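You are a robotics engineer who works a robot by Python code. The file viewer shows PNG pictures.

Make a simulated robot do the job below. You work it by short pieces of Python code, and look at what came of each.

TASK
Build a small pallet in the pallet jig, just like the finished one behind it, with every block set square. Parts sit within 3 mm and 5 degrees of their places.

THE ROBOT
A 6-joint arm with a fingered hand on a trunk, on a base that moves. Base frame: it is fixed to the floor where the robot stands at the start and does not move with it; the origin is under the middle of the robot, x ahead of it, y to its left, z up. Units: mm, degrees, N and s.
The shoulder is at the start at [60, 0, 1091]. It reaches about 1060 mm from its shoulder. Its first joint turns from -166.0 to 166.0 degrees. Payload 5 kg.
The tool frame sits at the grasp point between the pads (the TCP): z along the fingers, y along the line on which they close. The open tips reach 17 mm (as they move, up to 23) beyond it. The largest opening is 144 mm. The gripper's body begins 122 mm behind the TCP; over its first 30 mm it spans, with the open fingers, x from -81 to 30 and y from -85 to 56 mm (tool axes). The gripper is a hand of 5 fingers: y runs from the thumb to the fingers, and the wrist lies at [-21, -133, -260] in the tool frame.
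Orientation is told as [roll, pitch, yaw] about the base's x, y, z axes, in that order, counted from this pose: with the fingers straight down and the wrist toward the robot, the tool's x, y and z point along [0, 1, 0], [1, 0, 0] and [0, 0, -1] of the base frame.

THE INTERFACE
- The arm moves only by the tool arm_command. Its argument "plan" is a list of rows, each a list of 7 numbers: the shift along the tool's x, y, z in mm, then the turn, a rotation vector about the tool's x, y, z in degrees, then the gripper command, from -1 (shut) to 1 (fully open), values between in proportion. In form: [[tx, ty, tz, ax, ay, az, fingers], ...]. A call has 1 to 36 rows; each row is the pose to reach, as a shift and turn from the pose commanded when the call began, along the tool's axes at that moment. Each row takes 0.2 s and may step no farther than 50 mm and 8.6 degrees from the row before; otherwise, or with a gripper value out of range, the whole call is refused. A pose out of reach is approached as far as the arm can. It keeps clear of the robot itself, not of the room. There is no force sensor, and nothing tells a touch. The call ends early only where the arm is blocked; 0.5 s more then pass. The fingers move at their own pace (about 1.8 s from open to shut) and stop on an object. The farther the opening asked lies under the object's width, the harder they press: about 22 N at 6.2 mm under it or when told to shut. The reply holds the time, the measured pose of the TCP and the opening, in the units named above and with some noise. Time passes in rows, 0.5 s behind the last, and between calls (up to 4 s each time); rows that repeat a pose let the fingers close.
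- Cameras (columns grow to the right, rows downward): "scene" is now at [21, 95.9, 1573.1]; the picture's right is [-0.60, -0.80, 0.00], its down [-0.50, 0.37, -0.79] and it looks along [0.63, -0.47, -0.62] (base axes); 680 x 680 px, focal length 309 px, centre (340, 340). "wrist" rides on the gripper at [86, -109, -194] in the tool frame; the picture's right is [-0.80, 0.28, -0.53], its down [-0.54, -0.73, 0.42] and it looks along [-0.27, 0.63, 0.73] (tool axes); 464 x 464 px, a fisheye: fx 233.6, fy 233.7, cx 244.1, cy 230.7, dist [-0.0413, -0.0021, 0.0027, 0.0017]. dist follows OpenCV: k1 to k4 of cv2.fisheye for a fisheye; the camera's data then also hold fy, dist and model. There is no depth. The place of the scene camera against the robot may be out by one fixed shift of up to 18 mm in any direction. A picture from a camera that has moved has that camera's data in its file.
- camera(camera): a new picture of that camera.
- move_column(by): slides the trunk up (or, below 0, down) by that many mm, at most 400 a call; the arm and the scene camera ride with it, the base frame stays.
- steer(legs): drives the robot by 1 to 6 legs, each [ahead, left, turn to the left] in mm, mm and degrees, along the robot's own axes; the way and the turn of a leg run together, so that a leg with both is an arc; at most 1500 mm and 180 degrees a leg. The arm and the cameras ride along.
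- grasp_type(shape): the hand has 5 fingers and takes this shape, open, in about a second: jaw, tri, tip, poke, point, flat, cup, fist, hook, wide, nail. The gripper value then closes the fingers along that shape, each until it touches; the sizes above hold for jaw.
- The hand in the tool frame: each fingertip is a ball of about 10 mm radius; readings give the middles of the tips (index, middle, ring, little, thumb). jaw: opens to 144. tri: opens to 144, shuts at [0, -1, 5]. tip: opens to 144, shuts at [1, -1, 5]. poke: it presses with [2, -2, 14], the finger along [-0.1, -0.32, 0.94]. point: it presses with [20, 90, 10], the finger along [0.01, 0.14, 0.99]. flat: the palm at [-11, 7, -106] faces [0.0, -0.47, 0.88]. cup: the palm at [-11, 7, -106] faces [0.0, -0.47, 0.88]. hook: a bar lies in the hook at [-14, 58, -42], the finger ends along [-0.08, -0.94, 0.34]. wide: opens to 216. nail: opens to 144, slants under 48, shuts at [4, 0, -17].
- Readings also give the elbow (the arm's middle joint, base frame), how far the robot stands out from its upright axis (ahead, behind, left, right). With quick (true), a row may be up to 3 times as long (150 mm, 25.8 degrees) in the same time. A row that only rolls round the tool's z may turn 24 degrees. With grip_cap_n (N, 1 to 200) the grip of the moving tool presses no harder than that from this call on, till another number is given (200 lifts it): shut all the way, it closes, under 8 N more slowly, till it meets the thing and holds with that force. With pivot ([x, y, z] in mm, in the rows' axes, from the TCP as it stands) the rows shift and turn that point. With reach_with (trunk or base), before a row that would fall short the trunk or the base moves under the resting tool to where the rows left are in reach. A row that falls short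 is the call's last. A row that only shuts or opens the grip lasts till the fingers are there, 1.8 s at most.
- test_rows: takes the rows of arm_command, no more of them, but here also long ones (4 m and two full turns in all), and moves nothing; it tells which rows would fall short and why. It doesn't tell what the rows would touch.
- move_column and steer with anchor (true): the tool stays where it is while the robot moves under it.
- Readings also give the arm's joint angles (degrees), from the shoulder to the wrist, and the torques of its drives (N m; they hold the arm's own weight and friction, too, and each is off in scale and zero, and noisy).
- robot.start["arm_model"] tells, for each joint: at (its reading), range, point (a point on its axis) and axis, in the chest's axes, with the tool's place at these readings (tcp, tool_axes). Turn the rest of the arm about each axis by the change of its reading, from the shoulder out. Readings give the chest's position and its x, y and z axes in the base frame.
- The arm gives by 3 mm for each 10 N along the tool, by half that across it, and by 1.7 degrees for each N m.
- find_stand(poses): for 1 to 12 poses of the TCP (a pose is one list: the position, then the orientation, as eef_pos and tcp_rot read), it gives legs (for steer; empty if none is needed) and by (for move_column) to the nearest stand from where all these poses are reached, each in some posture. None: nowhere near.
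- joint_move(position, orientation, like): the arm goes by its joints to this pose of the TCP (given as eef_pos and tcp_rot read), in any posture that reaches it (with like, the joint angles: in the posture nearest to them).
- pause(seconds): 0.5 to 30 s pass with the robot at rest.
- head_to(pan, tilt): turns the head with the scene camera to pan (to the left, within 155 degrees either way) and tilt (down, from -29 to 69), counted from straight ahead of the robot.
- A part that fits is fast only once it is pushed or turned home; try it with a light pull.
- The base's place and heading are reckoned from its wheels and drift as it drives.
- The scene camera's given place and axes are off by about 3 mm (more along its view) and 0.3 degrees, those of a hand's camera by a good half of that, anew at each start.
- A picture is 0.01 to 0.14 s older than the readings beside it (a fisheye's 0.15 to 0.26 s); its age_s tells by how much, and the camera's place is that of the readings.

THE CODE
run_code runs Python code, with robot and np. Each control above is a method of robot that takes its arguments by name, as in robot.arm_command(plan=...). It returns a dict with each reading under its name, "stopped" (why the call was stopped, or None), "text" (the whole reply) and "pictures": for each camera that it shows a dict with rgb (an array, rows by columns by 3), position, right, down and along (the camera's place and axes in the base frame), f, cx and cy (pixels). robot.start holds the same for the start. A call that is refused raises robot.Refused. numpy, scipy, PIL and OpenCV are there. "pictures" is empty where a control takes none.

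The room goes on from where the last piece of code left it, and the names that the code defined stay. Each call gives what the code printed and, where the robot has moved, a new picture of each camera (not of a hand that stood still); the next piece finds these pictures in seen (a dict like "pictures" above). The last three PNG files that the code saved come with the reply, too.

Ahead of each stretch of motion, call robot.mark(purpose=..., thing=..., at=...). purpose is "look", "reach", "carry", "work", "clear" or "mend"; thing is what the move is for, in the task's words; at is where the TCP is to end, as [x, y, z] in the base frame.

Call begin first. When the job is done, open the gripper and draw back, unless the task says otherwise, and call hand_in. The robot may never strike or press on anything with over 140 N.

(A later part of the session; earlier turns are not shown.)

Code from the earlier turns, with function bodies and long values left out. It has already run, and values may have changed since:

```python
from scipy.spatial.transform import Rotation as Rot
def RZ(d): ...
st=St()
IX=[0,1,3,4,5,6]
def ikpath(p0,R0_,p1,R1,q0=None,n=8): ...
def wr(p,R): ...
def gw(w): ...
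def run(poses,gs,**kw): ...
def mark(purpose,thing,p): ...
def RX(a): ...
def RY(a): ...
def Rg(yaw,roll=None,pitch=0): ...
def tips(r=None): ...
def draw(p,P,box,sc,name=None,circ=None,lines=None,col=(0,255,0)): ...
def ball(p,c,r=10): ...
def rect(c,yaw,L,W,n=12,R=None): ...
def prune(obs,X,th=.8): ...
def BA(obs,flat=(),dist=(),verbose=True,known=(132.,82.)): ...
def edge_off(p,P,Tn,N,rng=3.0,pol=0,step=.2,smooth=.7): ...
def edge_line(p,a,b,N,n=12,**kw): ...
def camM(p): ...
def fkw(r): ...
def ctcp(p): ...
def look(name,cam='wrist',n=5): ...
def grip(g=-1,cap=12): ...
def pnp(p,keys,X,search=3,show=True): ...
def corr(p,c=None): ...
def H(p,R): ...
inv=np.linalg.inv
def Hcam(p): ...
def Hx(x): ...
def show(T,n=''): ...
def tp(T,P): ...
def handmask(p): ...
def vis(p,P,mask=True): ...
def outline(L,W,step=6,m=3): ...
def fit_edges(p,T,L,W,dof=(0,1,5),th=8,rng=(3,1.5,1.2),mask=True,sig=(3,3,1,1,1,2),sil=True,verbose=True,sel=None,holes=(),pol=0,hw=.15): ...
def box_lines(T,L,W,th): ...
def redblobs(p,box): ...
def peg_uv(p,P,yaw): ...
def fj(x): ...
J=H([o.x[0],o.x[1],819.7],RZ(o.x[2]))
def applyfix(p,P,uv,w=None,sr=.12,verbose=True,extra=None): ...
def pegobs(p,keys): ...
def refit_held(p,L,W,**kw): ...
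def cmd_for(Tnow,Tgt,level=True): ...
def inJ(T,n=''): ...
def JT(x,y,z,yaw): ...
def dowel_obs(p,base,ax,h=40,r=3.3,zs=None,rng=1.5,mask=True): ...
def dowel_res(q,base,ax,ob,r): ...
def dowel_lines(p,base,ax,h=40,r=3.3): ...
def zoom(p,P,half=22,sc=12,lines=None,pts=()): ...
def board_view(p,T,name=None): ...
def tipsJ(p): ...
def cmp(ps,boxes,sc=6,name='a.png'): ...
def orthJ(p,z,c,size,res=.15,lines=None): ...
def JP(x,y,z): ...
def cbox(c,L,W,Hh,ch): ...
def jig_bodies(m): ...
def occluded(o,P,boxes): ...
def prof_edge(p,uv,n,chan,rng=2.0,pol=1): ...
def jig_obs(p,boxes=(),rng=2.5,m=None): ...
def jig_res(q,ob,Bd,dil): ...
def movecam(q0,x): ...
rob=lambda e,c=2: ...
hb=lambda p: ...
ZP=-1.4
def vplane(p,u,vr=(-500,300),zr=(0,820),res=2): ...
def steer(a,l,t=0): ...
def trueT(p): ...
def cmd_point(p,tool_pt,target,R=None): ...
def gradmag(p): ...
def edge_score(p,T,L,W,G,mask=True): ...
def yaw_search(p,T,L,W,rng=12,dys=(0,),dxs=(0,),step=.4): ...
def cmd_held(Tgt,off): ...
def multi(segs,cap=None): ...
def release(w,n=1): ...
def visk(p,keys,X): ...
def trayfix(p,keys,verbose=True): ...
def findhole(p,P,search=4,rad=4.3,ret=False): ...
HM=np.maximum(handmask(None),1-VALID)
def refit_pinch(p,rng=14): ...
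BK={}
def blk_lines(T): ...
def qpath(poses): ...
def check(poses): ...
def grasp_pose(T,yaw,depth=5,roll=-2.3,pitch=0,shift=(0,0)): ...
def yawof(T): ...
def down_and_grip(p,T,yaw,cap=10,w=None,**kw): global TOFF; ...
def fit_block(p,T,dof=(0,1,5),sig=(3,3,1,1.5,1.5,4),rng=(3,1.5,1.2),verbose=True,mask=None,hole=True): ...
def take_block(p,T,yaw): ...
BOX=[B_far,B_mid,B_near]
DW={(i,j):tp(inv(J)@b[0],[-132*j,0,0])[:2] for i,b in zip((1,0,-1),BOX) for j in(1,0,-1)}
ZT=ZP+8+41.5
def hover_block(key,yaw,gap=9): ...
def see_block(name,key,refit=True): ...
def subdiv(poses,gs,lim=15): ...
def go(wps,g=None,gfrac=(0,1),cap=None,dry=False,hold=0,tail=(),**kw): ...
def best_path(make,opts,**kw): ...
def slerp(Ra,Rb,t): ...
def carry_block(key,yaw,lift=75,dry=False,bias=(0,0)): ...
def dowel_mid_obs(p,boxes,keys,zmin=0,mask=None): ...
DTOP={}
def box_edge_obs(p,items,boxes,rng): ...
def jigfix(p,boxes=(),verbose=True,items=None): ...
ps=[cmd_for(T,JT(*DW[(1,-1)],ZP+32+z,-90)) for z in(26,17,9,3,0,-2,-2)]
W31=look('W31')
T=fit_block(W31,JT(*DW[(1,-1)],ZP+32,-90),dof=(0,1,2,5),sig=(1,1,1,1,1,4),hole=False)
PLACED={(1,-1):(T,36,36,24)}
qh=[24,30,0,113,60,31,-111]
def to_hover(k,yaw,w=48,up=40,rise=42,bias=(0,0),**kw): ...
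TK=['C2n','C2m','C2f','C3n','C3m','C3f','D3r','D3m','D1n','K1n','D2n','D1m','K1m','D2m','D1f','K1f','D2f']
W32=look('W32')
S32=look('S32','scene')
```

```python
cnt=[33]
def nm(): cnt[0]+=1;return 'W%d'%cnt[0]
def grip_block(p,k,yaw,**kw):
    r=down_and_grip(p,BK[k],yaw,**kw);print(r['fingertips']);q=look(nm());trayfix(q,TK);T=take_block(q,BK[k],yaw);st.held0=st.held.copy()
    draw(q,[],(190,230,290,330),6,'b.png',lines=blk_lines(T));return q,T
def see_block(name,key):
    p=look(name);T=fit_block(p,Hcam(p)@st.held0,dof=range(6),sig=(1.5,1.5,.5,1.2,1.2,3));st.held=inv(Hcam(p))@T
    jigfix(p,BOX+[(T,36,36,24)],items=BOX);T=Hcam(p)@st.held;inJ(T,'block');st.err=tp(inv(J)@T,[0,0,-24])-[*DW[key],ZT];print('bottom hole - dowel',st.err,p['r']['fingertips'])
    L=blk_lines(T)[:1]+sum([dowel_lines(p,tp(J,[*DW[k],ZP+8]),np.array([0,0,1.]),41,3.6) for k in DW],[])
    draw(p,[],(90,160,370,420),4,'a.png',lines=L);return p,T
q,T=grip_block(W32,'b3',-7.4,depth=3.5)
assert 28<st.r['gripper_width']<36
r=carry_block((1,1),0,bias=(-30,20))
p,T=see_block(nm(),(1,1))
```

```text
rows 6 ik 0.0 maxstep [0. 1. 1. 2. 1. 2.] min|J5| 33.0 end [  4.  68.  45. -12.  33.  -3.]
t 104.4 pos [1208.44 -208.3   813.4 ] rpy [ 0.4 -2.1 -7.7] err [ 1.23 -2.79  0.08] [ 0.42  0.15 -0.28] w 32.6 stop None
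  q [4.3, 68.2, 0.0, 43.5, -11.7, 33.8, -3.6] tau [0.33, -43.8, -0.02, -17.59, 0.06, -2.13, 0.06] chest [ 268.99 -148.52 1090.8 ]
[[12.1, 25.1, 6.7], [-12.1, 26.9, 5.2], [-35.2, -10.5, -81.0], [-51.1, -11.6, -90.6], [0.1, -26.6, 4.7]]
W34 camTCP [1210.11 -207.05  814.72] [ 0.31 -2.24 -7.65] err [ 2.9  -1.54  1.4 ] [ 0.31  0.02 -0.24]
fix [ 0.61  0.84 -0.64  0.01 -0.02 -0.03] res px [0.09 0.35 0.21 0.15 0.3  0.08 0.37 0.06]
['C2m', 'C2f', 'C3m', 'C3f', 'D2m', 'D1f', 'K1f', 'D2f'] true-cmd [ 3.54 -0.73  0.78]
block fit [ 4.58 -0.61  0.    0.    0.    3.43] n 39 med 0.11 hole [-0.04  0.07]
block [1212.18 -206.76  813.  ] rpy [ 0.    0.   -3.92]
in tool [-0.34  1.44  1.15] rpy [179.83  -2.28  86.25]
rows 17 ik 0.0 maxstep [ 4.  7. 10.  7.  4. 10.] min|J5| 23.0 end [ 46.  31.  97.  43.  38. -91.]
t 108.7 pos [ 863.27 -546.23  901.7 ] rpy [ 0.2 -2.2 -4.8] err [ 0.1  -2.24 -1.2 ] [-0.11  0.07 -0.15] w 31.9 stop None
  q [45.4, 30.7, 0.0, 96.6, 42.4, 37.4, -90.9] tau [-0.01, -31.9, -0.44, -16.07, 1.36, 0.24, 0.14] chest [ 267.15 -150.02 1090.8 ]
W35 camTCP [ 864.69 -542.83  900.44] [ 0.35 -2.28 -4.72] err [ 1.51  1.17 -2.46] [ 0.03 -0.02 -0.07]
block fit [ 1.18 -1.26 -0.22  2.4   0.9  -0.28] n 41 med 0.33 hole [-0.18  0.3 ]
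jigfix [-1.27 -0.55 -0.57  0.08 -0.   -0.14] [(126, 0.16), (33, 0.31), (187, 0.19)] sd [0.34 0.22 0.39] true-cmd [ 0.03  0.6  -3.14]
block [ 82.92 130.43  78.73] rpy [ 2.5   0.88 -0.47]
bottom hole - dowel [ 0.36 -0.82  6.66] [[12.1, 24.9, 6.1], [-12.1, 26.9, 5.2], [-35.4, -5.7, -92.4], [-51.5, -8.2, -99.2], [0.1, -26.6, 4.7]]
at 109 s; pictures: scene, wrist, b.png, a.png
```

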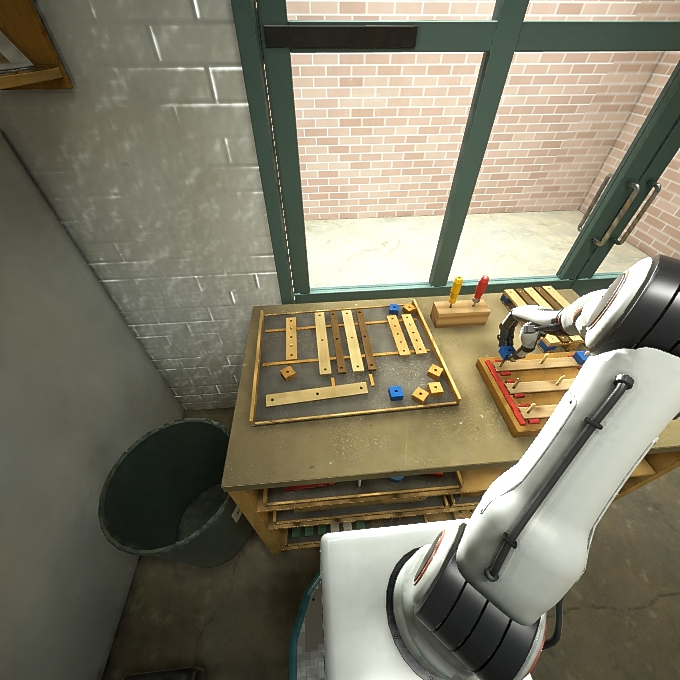

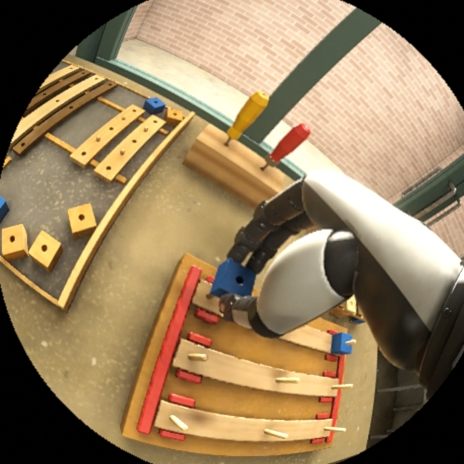

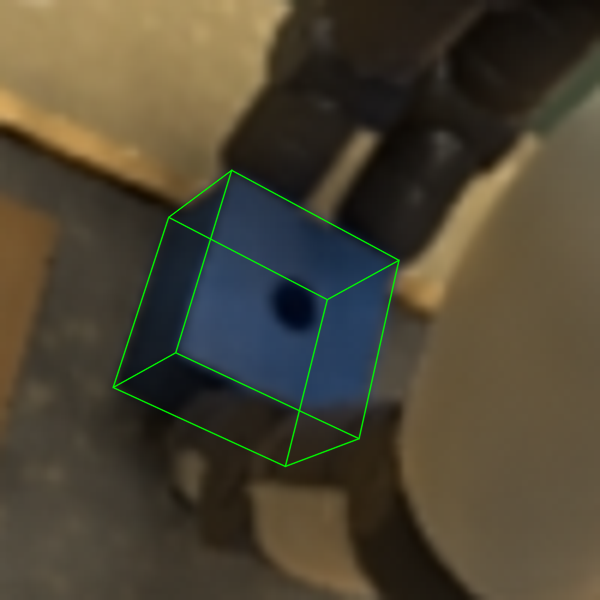

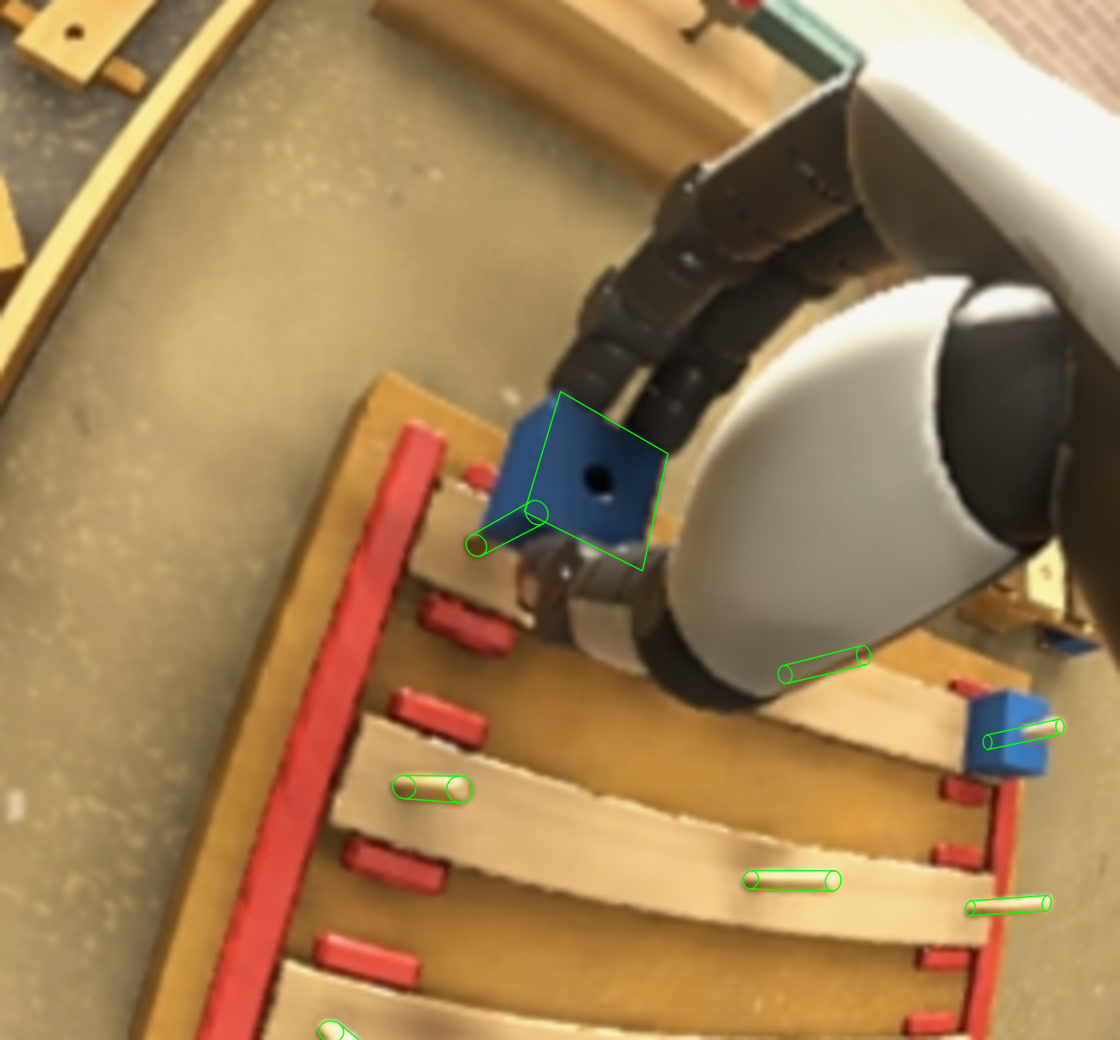

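```python
key=(1,1)
r=go([cmd_for(T,hover_block(key,0,2.5))],vmax=4,ease=False,hold=2)
p,T=see_block(nm(),key)
draw(p,[],(195,235,285,325),10,'b.png',lines=blk_lines(T)+dowel_lines(p,tp(J,[*DW[key],ZP+8]),np.array([0,0,1.]),41,3.6));
```

```text
rows 4 ik 0.0 maxstep [0. 1. 2. 2. 2. 2.] min|J5| 34.0 end [ 45.  30. 100.  47.  34. -96.]
t 109.6 pos [ 863.03 -544.74  897.3 ] rpy [-2.  -3.1 -4.2] err [ 0.62 -2.8  -1.37] [ 0.15  0.17 -0.14] w 31.9 stop None
  q [45.0, 29.8, 0.0, 99.0, 46.5, 34.2, -95.0] tau [-0.42, -30.21, -0.04, -16.41, 1.38, 0.29, 0.06] chest [ 267.15 -150.02 1090.7 ]
W36 camTCP [ 862.78 -542.32  897.31] [-1.93 -3.14 -4.24] err [ 0.37 -0.38 -1.36] [ 0.21  0.12 -0.17]
block fit [ 1.1  -0.43 -0.21  0.22  0.85 -1.63] n 41 med 0.25 hole [-0.13  0.05]
jigfix [-0.31  0.58 -0.86  0.   -0.   -0.03] [(127, 0.15), (27, 0.19), (186, 0.18)] sd [0.33 0.19 0.39] true-cmd [ 0.02  0.14 -2.22]
block [ 82.06 132.81  75.51] rpy [-2.07  0.05 -1.37]
bottom hole - dowel [-0.19 -0.36  3.43] [[12.1, 24.9, 6.1], [-12.8, 26.9, 5.2], [-35.4, -5.7, -92.4], [-51.5, -8.2, -99.2], [0.6, -26.8, 4.1]]
at 110 s; pictures: scene, wrist, a.png, b.png
```

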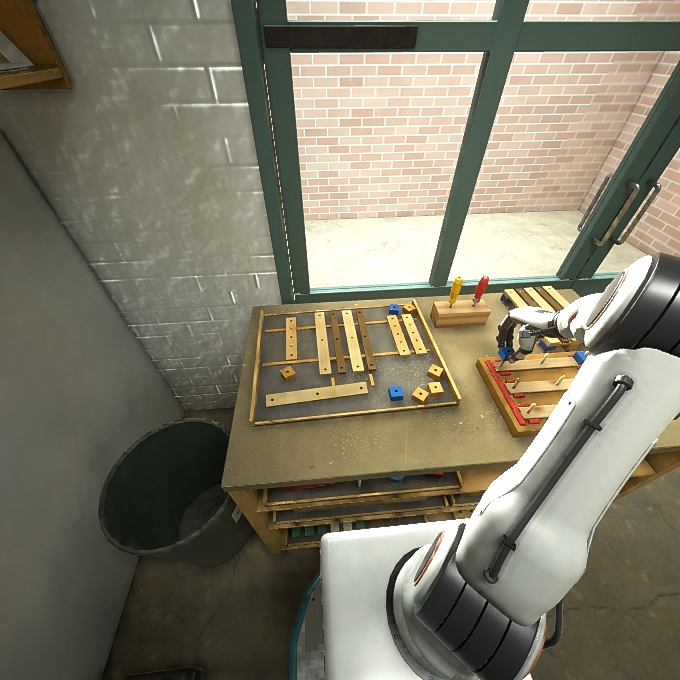

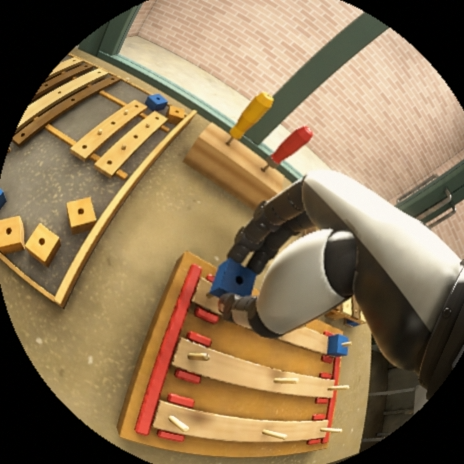

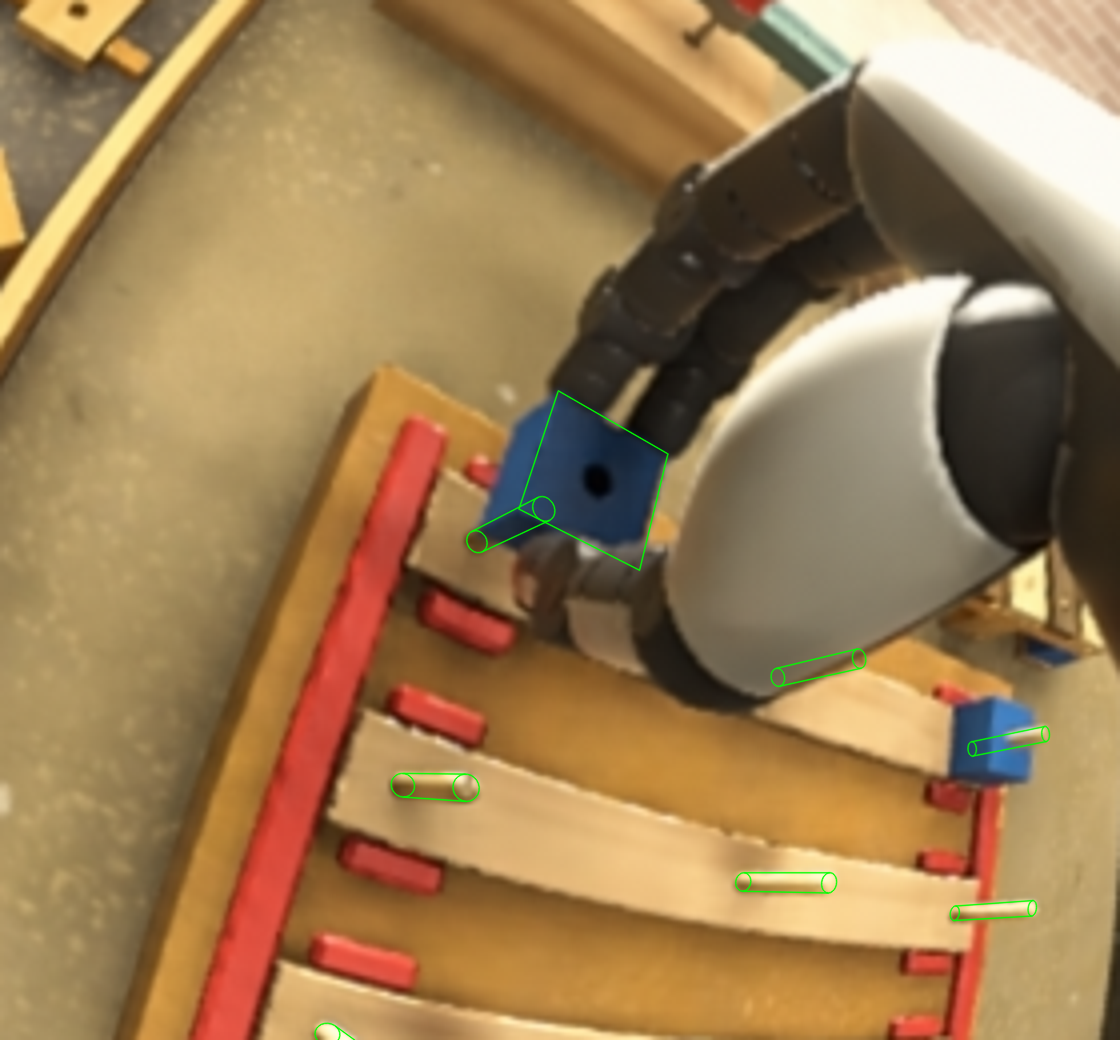

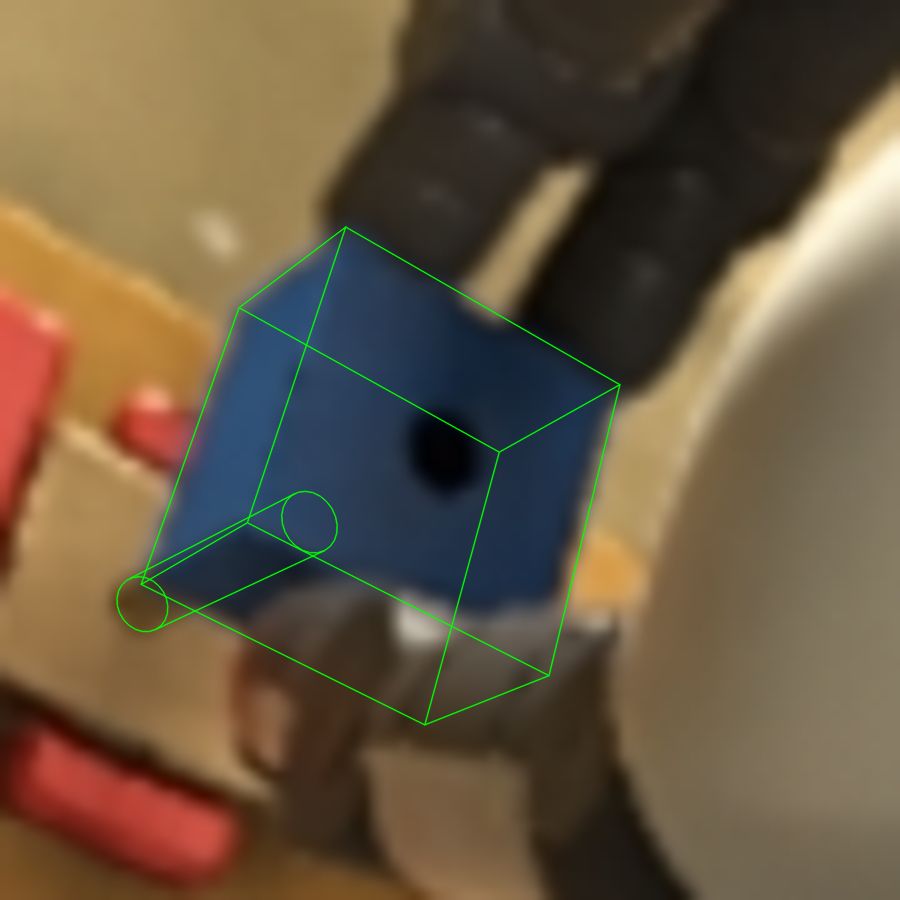

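```python
def half_tilt(T,f=.5):
    """T with only part f of its tilt, turned about the bottom hole"""
    L=inv(J)@T;y=yawof(L);rv=Rot.from_matrix(L[:3,:3]@RZ(-y)).as_rotvec();b=tp(L,[0,0,-24]);R=Rot.from_rotvec(rv*f).as_matrix()@RZ(y)
    return J@H(b+R@[0,0,24],R)
def insert_block(p,T,key,yaw):
    T=half_tilt(T);g0=st.err[2]
    zs=[z for z in(g0-1.5,1.,-2,-5,-9,-9) if z<g0-.9];zs=sorted(zs,reverse=True)
    r=run([cmd_for(T,hover_block(key,yaw,z)) for z in zs],[-1]*len(zs))
    p,T2=see_block(nm(),key);return p,T2
def seat_block(p,T,key,yaw):
    T=half_tilt(T);ps=[cmd_for(T,JT(*DW[key],ZP+31.5+z,yaw)) for z in(25,16,8,2.5,-.5,-1.5,-1.5)]
    run(ps,[-1]*len(ps));p=look(nm());T=Hcam(p)@st.held;jigfix(p,BOX+[(T,36,36,24)],items=BOX);T=Hcam(p)@st.held;inJ(T,'no slip')
    T=fit_block(p,JT(*DW[key],ZP+31.5,yawof(inv(J)@T)),dof=(0,1,2,5),sig=(1,1,1,1,1,4),hole=False);inJ(T,'seated')
    draw(p,[],(170,220,310,360),6,'a.png',lines=blk_lines(JT(*DW[key],ZP+31.5,yaw))[:2]+dowel_lines(p,tp(J,[*DW[key],ZP+32]),np.array([0,0,1.]),17,3.6));return p,T
def placed(key,yaw=0):
    PLACED[key]=(JT(*DW[key],ZP+31.5,yaw),36,36,24);DTOP[key]=24;BOX.append(PLACED[key])
p,T=insert_block(p,T,key,0)
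assert st.err[2]<-6.5 and np.hypot(*st.err[:2])<2
p,T=seat_block(p,T,key,0)
```

```text
t 110.9 pos [ 863.68 -544.13  886.3 ] rpy [-1.1 -3.  -2.9] err [ 1.13 -1.98  0.04] [ 0.01  0.27 -0.16] w 32.0 stop None
  q [45.3, 31.5, 0.0, 98.1, 47.3, 35.8, -97.6] tau [-1.69, -30.42, 0.15, -13.8, 1.53, 0.84, 0.23] chest [ 267.08 -150.14 1090.8 ]
W37 camTCP [ 863.38 -542.18  886.34] [-1.07 -3.03 -2.81] err [ 0.83 -0.03  0.07] [ 0.04  0.24 -0.07]
block fit [ 0.79 -0.13 -0.14 -1.95  0.3  -1.77] n 41 med 0.23 hole [-0.27  0.07]
jigfix [-0.09  1.1   0.6   0.02 -0.02 -0.16] [(126, 0.16), (28, 0.38), (187, 0.19)] sd [0.33 0.19 0.38] true-cmd [0.55 0.84 0.71]
block [ 82.42 133.69  66.08] rpy [-3.34 -0.48 -0.14]
bottom hole - dowel [ 0.42 -0.01 -5.98] [[12.1, 24.9, 6.1], [-12.8, 26.9, 5.2], [-35.4, -5.7, -92.4], [-51.5, -8.2, -99.2], [0.6, -26.8, 4.1]]
Traceback (most recent call last):
  File "code67", line 19, in <module>
    assert st.err[2]<-6.5 and np.hypot(*st.err[:2])<2
           ^^^^^^^^^^^^^^^^^^^^^^^^^^^^^^^^^^^^^^^^^^
AssertionError
at 111 s; pictures: scene, wrist, a.png
```

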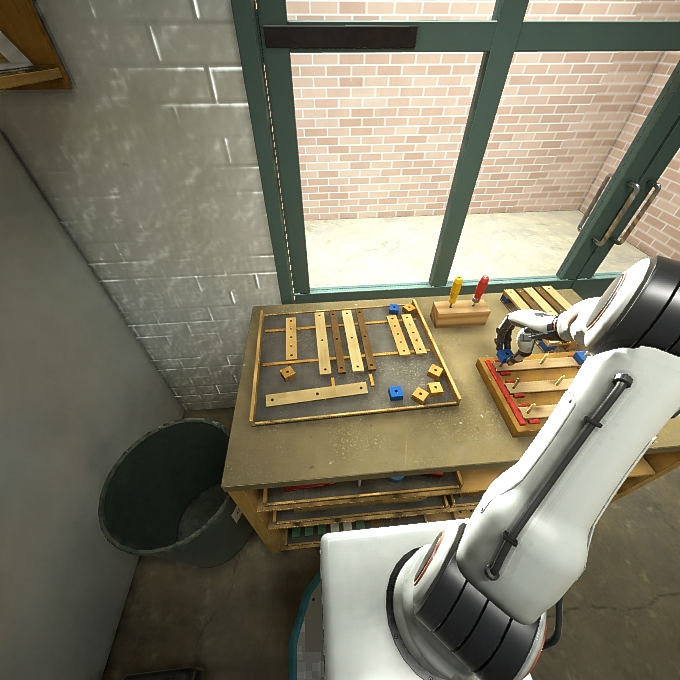

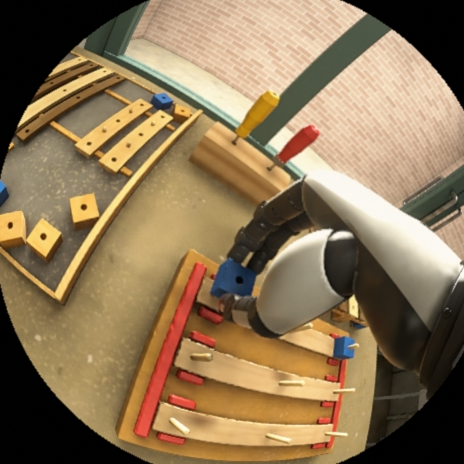

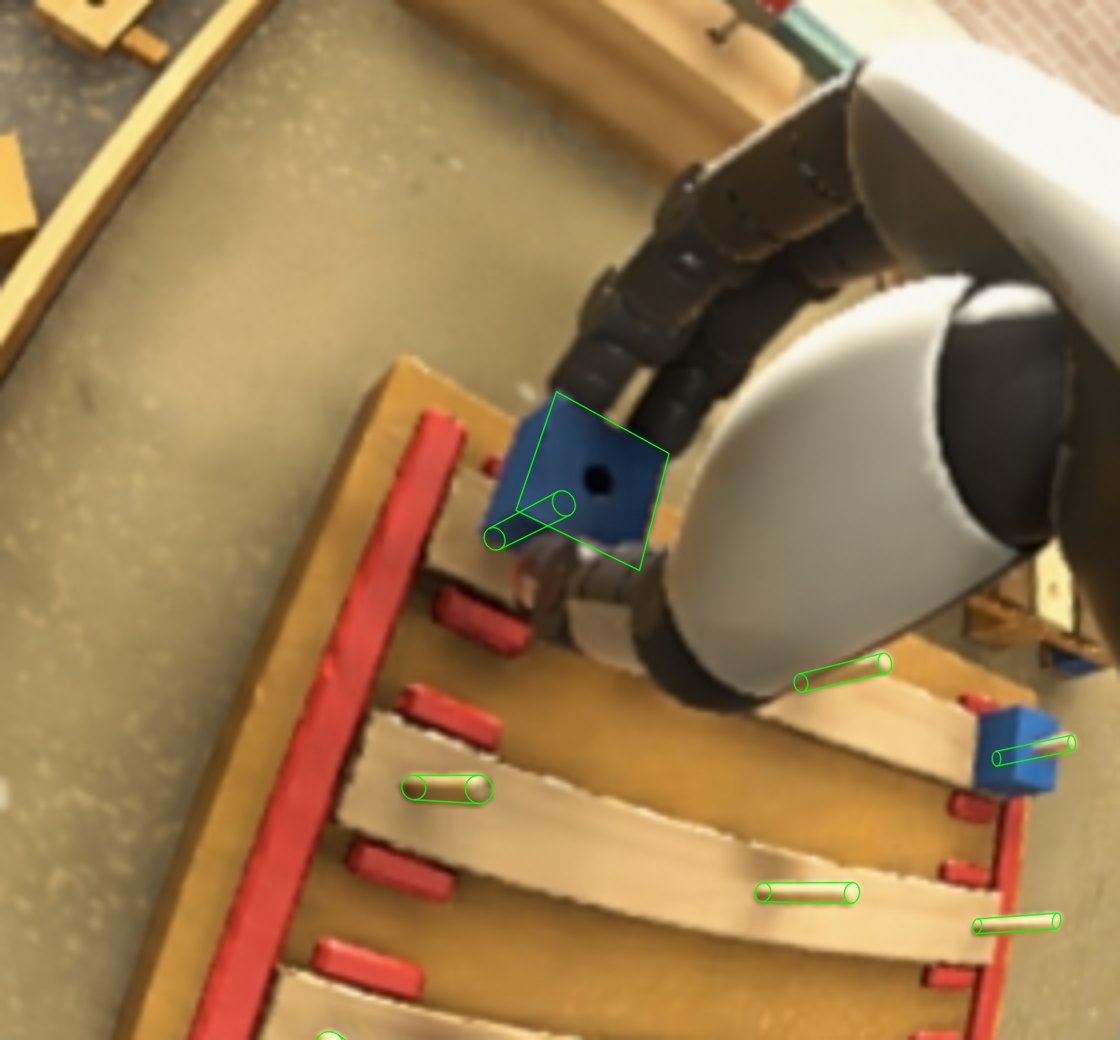

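```python
p,T=seat_block(p,T,key,0)
```

```text
t 112.4 pos [ 863.07 -544.2   851.7 ] rpy [ 0.7 -3.  -3. ] err [ 0.86 -1.36  2.93] [ 0.13 -0.02 -0.31] w 32.0 stop None
  q [46.0, 35.8, 0.0, 97.0, 51.8, 35.9, -102.1] tau [-0.57, -29.74, -0.58, -11.76, 1.04, 0.4, 0.07] chest [ 266.9  -149.89 1090.9 ]
W38 camTCP [ 864.85 -543.27  851.11] [ 0.8  -3.08 -3.1 ] err [ 2.64 -0.42  2.34] [ 0.22 -0.11 -0.41]
jigfix [-1.37  1.06 -1.26  0.06  0.03  0.02] [(121, 0.15), (27, 0.26), (160, 0.2)] sd [0.28 0.15 0.35] true-cmd [1.18 0.88 0.94]
no slip [ 82.73 133.07  28.81] rpy [-1.44 -0.52 -0.18]
block fit [-0.04  0.74 -0.69  0.    0.   -0.01] n 40 med 0.16 hole [-0.    0.09]
seated [ 82.16 133.04  29.41] rpy [ 0.    0.   -0.19]
at 112 s; pictures: scene, wrist, a.png
```

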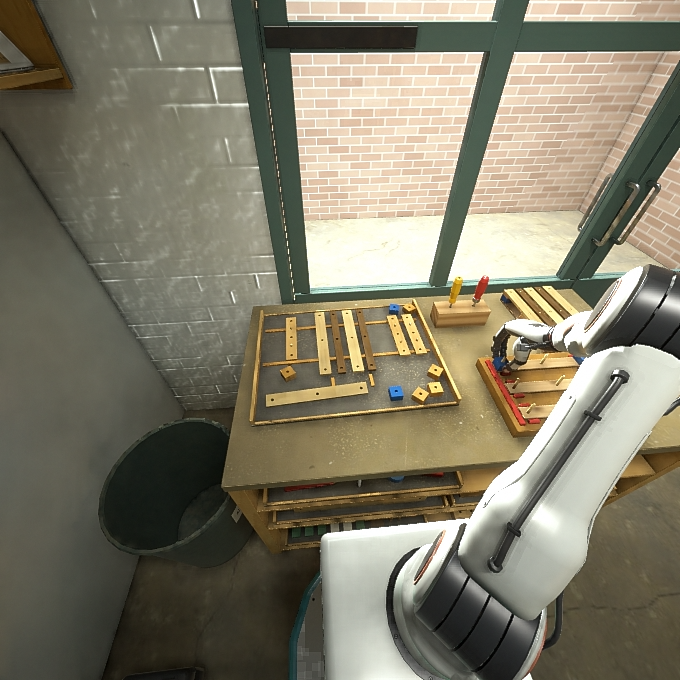

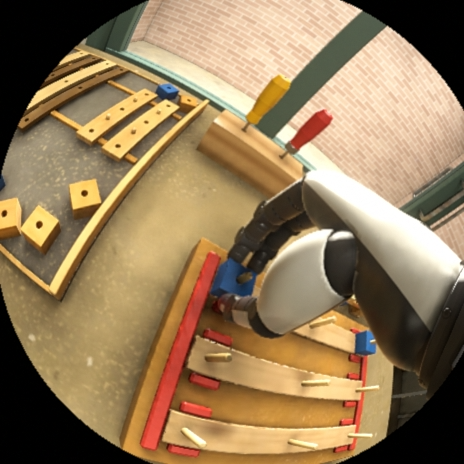

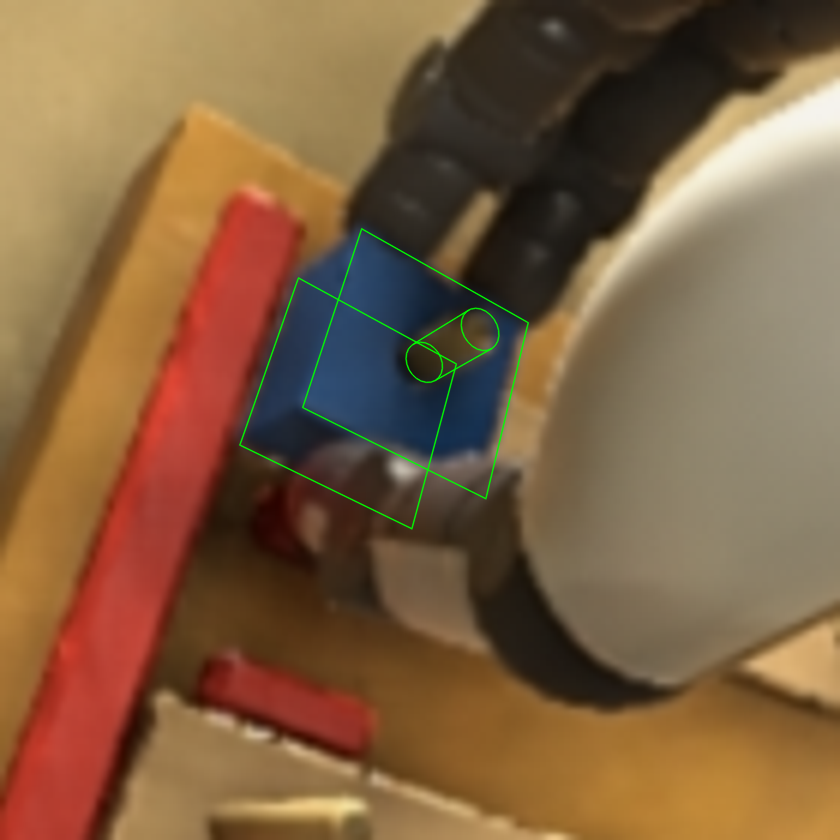

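```python
placed(key);release(48)
r=to_hover('b4',-16.9,w=44,bias=(-30,40),depth=3.5)
def see_tray_block(k):
    p=look(nm());trayfix(p,TK);BK[k]=fit_block(p,BK[k],mask=HM,hole=False);show(BK[k],k)
    draw(p,[],(150,200,320,370),6,'a.png',lines=blk_lines(BK[k]));return p
p=see_tray_block('b4');S=look('S'+nm(),'scene')
draw(S,[],(470,340,650,440),7,'b.png',lines=[blk_lines(b[0])[0] for b in PLACED.values()]);
```

```text
t 113.9 pos [ 863.85 -544.7   849.2 ] rpy [ 0.7 -2.9 -3. ] err [ 1.64 -1.85  0.43] [ 0.13  0.08 -0.31] w 47.1 stop None
  q [46.0, 36.0, 0.0, 97.1, 52.2, 35.8, -102.6] tau [0.17, -32.33, 0.12, -14.52, 1.43, 0.54, 0.09] chest [ 267.15 -150.02 1090.8 ]
rows 16 ik 0.0 maxstep [ 4.  7. 11. 10.  5. 14.] min|J5| 22.0 end [  9.  66.  42. -19.  38.   4.]
t 118.0 pos [1204.84 -292.06  852.5 ] rpy [ -0.2  -2.1 -16.9] err [ 2.89 -2.96 -0.82] [-0.13  0.25 -0.01] w 45.4 stop None
  q [8.8, 66.5, 0.0, 41.2, -18.5, 38.9, 2.7] tau [0.43, -43.12, -0.38, -18.63, -0.13, -2.0, 0.05] chest [ 268.45 -149.83 1091.1 ]
W39 camTCP [1204.41 -291.61  851.48] [ -0.09  -2.27 -16.83] err [ 2.46 -2.51 -1.84] [-0.08  0.05  0.06]
fix [ 1.28  2.43 -0.03 -0.01 -0.02  0.01] res px [0.14 0.11 0.11 0.14 0.18 0.22]
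['C2m', 'C2f', 'C3m', 'C3f', 'K1f', 'D2f'] true-cmd [ 3.82 -0.09 -1.82]
block fit [ 0.08 -0.07  0.    0.    0.   -0.6 ] n 39 med 0.15 hole [ 0. -0.]
b4 [1202.53 -289.18  813.  ] rpy [  0.     0.   -17.49]
at 118 s; pictures: scene, wrist, a.png, b.png
```

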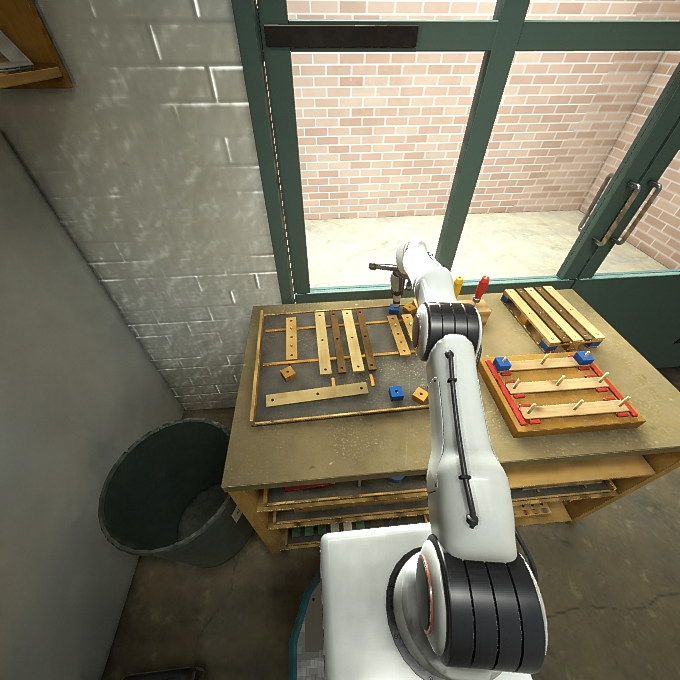

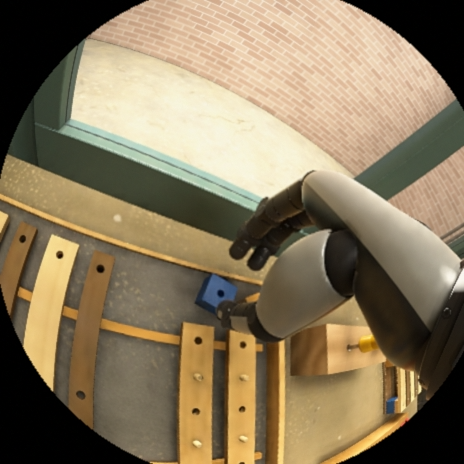

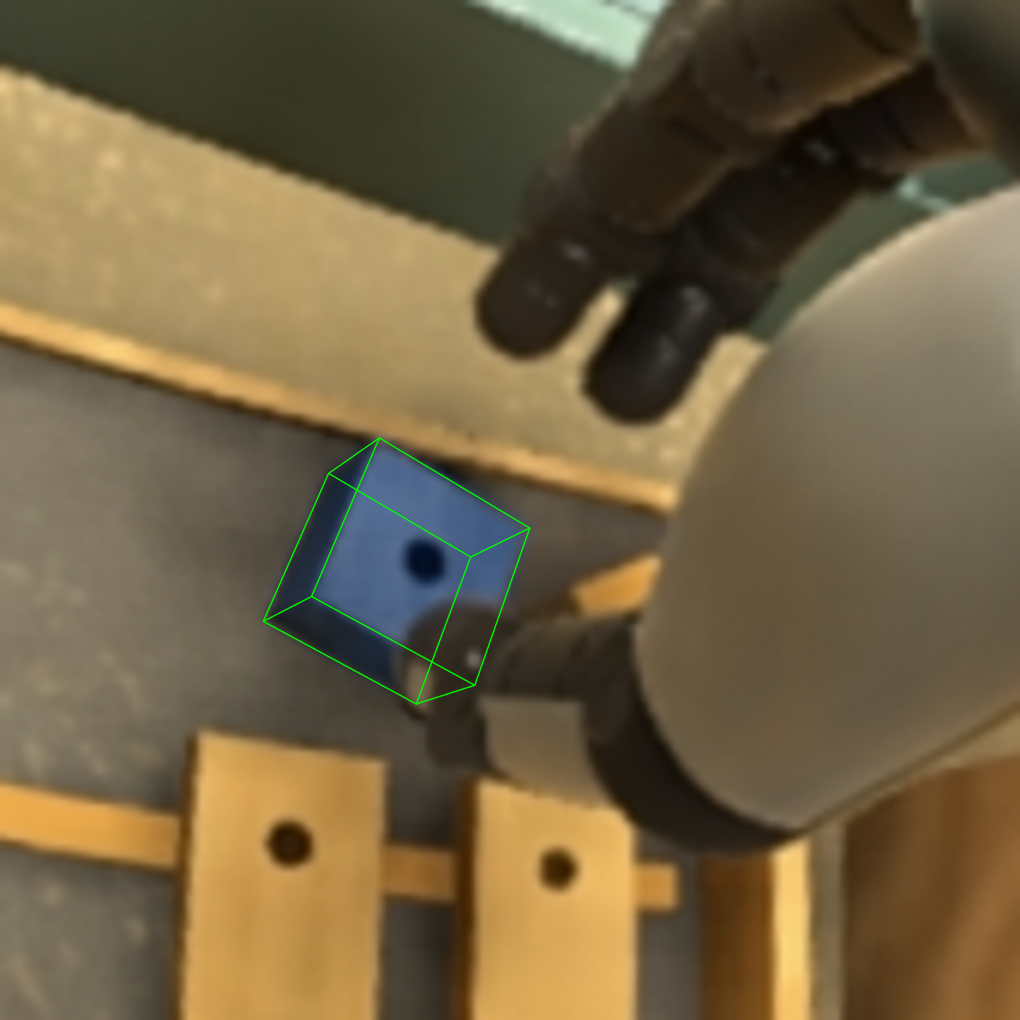

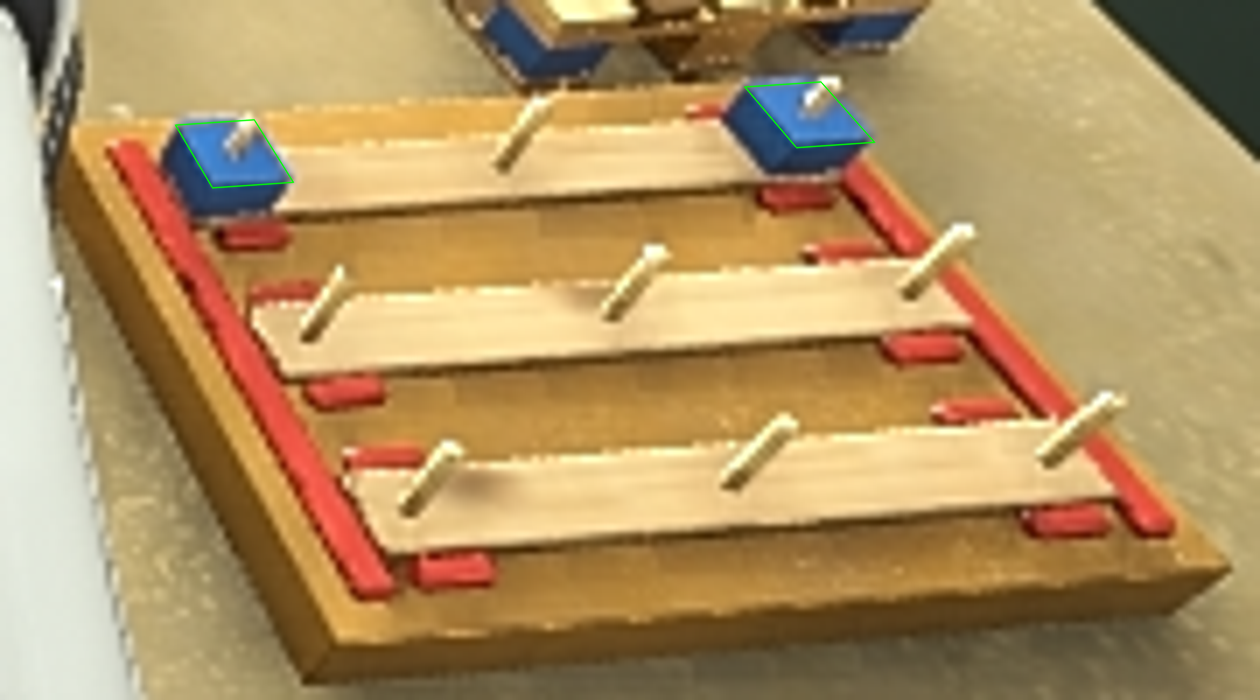

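```python
q,T=grip_block(p,'b4',-17.5,depth=3.5,w=41.5,shift=(0,.5))
assert 28<st.r['gripper_width']<36
JOFF=np.array([.5,.7,-2.]);key=(-1,1)
r=carry_block(key,0,bias=(-20,30))
p,T=see_block(nm(),key)
```

```text
rows 6 ik 0.0 maxstep [0. 1. 2. 1. 2. 2.] min|J5| 34.0 end [  9.  68.  44. -20.  34.   7.]
t 120.8 pos [1201.28 -292.41  816.5 ] rpy [  0.1  -2.4 -17.8] err [ 1.62 -3.03  0.16] [ 0.06 -0.13 -0.3 ] w 33.5 stop None
  q [8.7, 68.3, 0.0, 43.1, -19.7, 34.6, 7.2] tau [-0.31, -43.12, -0.17, -18.18, -0.23, -1.91, 0.13] chest [ 268.45 -149.83 1091.2 ]
[[12.2, 24.9, 5.2], [-12.7, 26.0, 4.7], [-35.3, -9.3, -87.1], [-50.5, -10.0, -94.7], [-0.1, -28.4, 3.8]]
W41 camTCP [1202.32 -290.3   816.58] [  0.07  -2.54 -17.79] err [ 2.65 -0.91  0.24] [-0.   -0.25 -0.29]
fix [ 1.6   0.43 -0.67  0.01 -0.01  0.04] res px [0.04 0.06 0.11 0.02]
['C2m', 'C2f', 'C3m', 'D2f'] true-cmd [ 4.33 -0.4  -0.42]
block fit [2.94 0.58 0.   0.   0.   2.09] n 40 med 0.16 hole [-0.22  0.08]
block [1205.51 -289.51  813.  ] rpy [  0.    0.  -15.4]
in tool [0.72 1.22 2.98] rpy [-179.97   -2.54   87.65]
rows 19 ik 0.0 maxstep [ 5.  8. 12. 11.  5. 14.] min|J5| 19.0 end [  60.   17.  117.   48.   45. -115.]
t 125.6 pos [ 697.42 -542.49  905.6 ] rpy [ 0.2 -2.6 -3.6] err [-1.44 -0.17 -0.12] [ 0.12 -0.06 -0.34] w 33.4 stop None
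  q [60.3, 17.4, 0.0, 116.6, 47.8, 45.0, -115.0] tau [-0.69, -24.61, -0.74, -14.07, 1.8, 0.91, 0.04] chest [ 266.52 -148.64 1091.1 ]
W42 camTCP [ 699.78 -542.56  905.26] [ 0.21 -2.68 -3.61] err [ 0.92 -0.24 -0.47] [ 0.12 -0.14 -0.35]
block fit [-0.53  0.09 -0.3  -0.46  0.44 -1.26] n 39 med 0.23 hole [-0.33 -0.01]
jigfix [-1.91  1.47 -0.58  0.07  0.01 -0.03] [(80, 0.21), (10, 0.51), (79, 0.16)] sd [0.45 0.32 0.5 ] true-cmd [-1.08  1.41 -1.17]
block [-84.3  132.78  81.63] rpy [-0.27  0.31 -1.64]
bottom hole - dowel [-2.24  0.67  9.53] [[11.9, 25.2, 5.8], [-12.2, 25.6, 5.1], [-36.1, -6.7, -93.1], [-51.8, -8.0, -100.1], [0.7, -26.4, 3.7]]
at 126 s; pictures: scene, wrist, b.png, a.png
```

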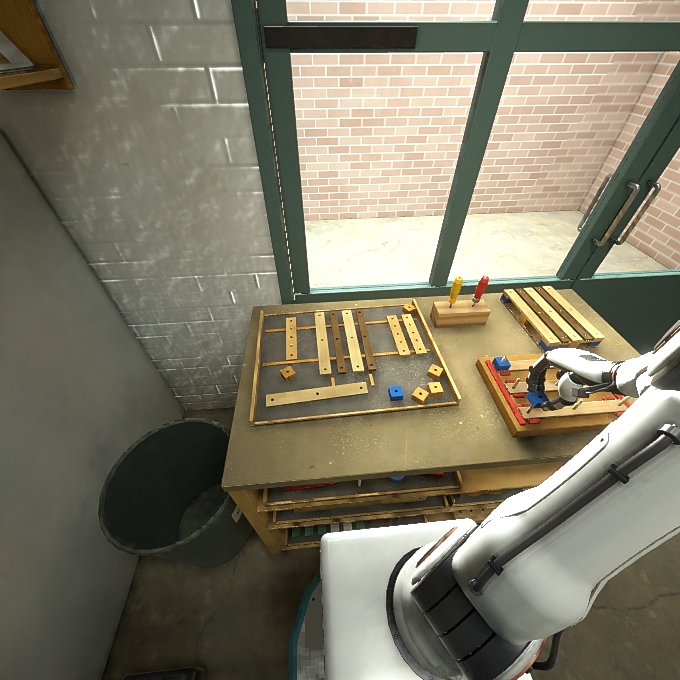

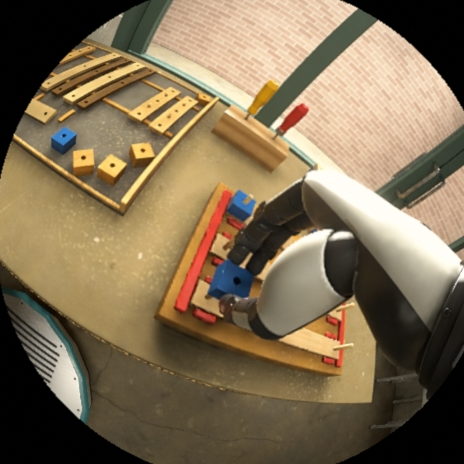

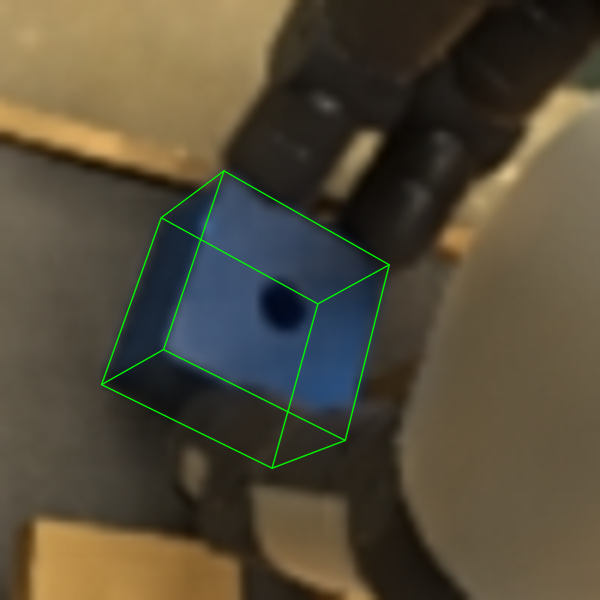

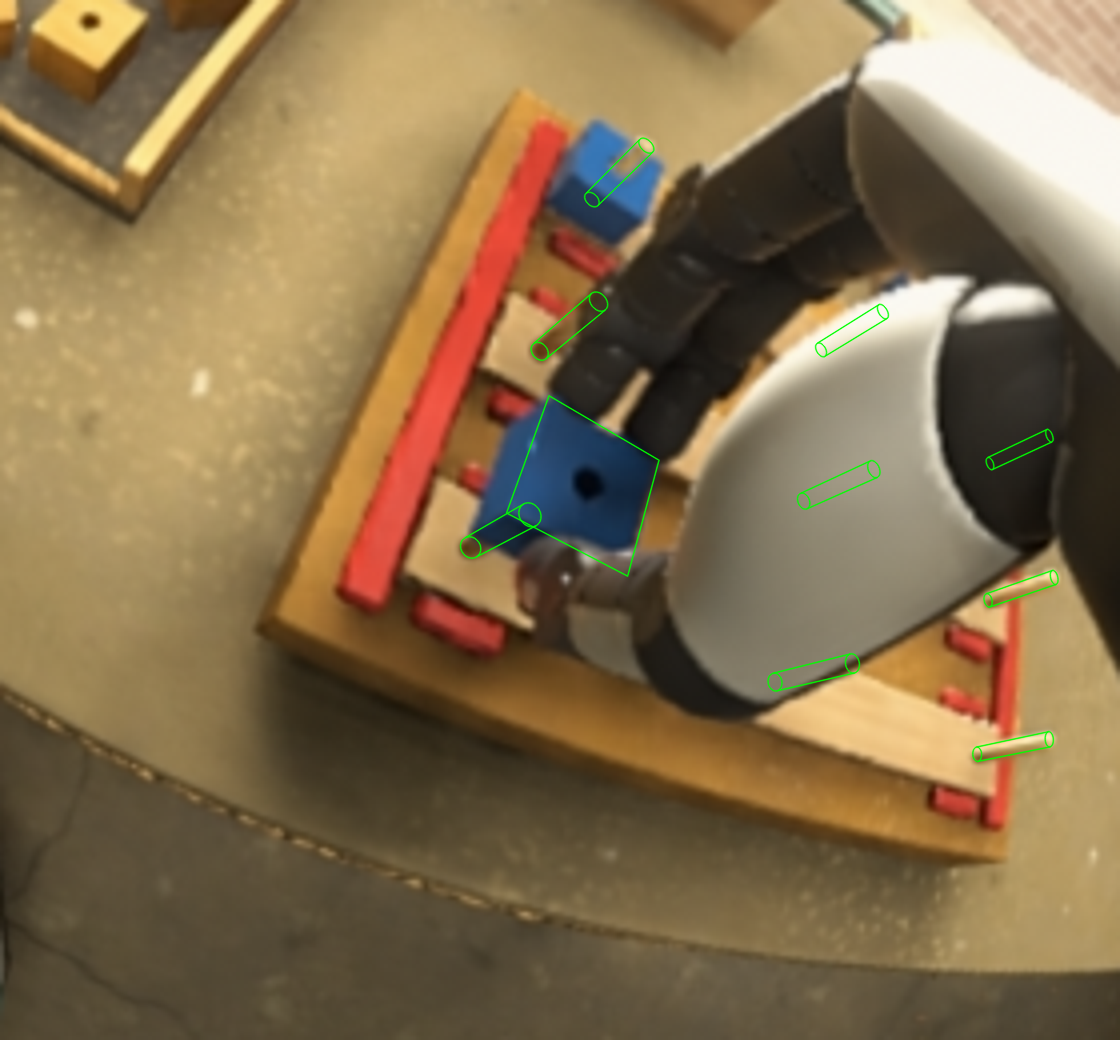

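```python
def place_block(p,T,key,yaw):
    go([cmd_for(half_tilt(T),hover_block(key,yaw,2.5))],vmax=4.5,ease=False,hold=2)
    p,T=see_block(nm(),key)
    assert np.hypot(*st.err[:2])<2.2 and st.err[2]>-1
    p,T=insert_block(p,T,key,yaw)
    assert st.err[2]<-5 and np.hypot(*st.err[:2])<2
    return seat_block(p,T,key,yaw)
p,T=place_block(p,T,key,0)
```

```text
rows 4 ik 0.0 maxstep [0. 1. 0. 0. 1. 1.] min|J5| 45.0 end [  60.   19.  116.   48.   46. -117.]
t 126.6 pos [ 700.58 -544.98  898.5 ] rpy [ 0.3 -2.5 -1.8] err [-0.48 -1.89 -0.19] [ 0.09  0.19 -0.18] w 32.8 stop None
  q [60.3, 19.1, 0.0, 115.4, 47.4, 46.1, -116.8] tau [-0.54, -25.32, -0.32, -13.65, 1.74, 1.02, 0.02] chest [ 266.65 -148.71 1091.1 ]
W43 camTCP [ 701.73 -544.14  898.97] [ 0.34 -2.58 -1.72] err [ 0.66 -1.06  0.28] [ 0.13  0.11 -0.09]
block fit [-0.31  0.24 -0.32 -0.81  0.66 -0.54] n 40 med 0.23 hole [-0.3  0. ]
jigfix [-0.95  1.45 -1.87  0.08  0.01 -0.07] [(81, 0.16), (11, 0.45), (82, 0.17)] sd [0.42 0.31 0.49] true-cmd [-0.45  0.52 -1.71]
block [-81.26 131.36  74.04] rpy [-0.47  0.62  0.93]
bottom hole - dowel [ 0.68 -0.84  1.95] [[11.9, 25.2, 5.8], [-13.1, 25.8, 5.0], [-36.1, -6.7, -93.1], [-51.8, -8.0, -100.1], [0.7, -26.4, 3.7]]
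t 127.9 pos [ 700.51 -544.06  887.4 ] rpy [ 1.  -2.9 -2.8] err [ 0.29 -1.71 -0.33] [ 0.54  0.08 -0.21] w 32.6 stop None
  q [60.5, 20.1, 0.0, 116.1, 50.2, 45.1, -118.5] tau [-0.26, -25.51, -0.19, -13.4, 1.75, 1.06, 0.14] chest [ 266.67 -148.8  1091.  ]
W44 camTCP [ 701.43 -542.7   887.9 ] [ 0.89 -2.94 -2.76] err [ 1.21 -0.36  0.16] [ 0.43  0.04 -0.18]
block fit [-1.03  0.38 -0.24 -1.63  0.62 -0.59] n 39 med 0.23 hole [-0.33 -0.08]
jigfix [-0.69  0.94 -1.    0.04 -0.01 -0.09] [(80, 0.19), (8, 0.55), (81, 0.18)] sd [0.43 0.31 0.49] true-cmd [ 0.4   0.52 -0.89]
block [-81.95 132.24  64.  ] rpy [-0.79  0.19 -0.16]
bottom hole - dowel [ 0.17 -0.09 -8.1 ] [[12.7, 25.6, 6.0], [-13.1, 25.8, 5.0], [-34.4, -5.8, -93.1], [-51.8, -8.0, -100.1], [0.5, -28.2, 4.0]]
t 129.5 pos [ 699.98 -545.05  853.1 ] rpy [ 0.8 -3.1 -2.8] err [-0.03 -2.61  0.78] [-0.06 -0.01 -0.38] w 32.4 stop None
  q [60.6, 23.9, 0.0, 116.6, 56.0, 43.0, -124.5] tau [0.37, -23.79, -0.55, -11.45, 1.23, 0.84, -0.05] chest [ 266.52 -148.64 1091.1 ]
W45 camTCP [ 701.62 -543.85  854.4 ] [ 0.68 -3.13 -2.8 ] err [ 1.62 -1.41  2.08] [-0.19 -0.04 -0.39]
jigfix [-0.98  1.73 -1.99  0.12  0.   -0.07] [(61, 0.18), (8, 0.36), (60, 0.16)] sd [0.43 0.29 0.49] true-cmd [ 0.53  0.6  -0.09]
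no slip [-82.02 132.21  29.39] rpy [-0.93  0.01 -0.19]
block fit [ 0.06  0.17 -0.59  0.    0.   -0.75] n 40 med 0.31 hole [0.01 0.02]
seated [-82.13 132.17  29.51] rpy [ 0.    0.   -0.93]
at 130 s; pictures: scene, wrist, a.png
```

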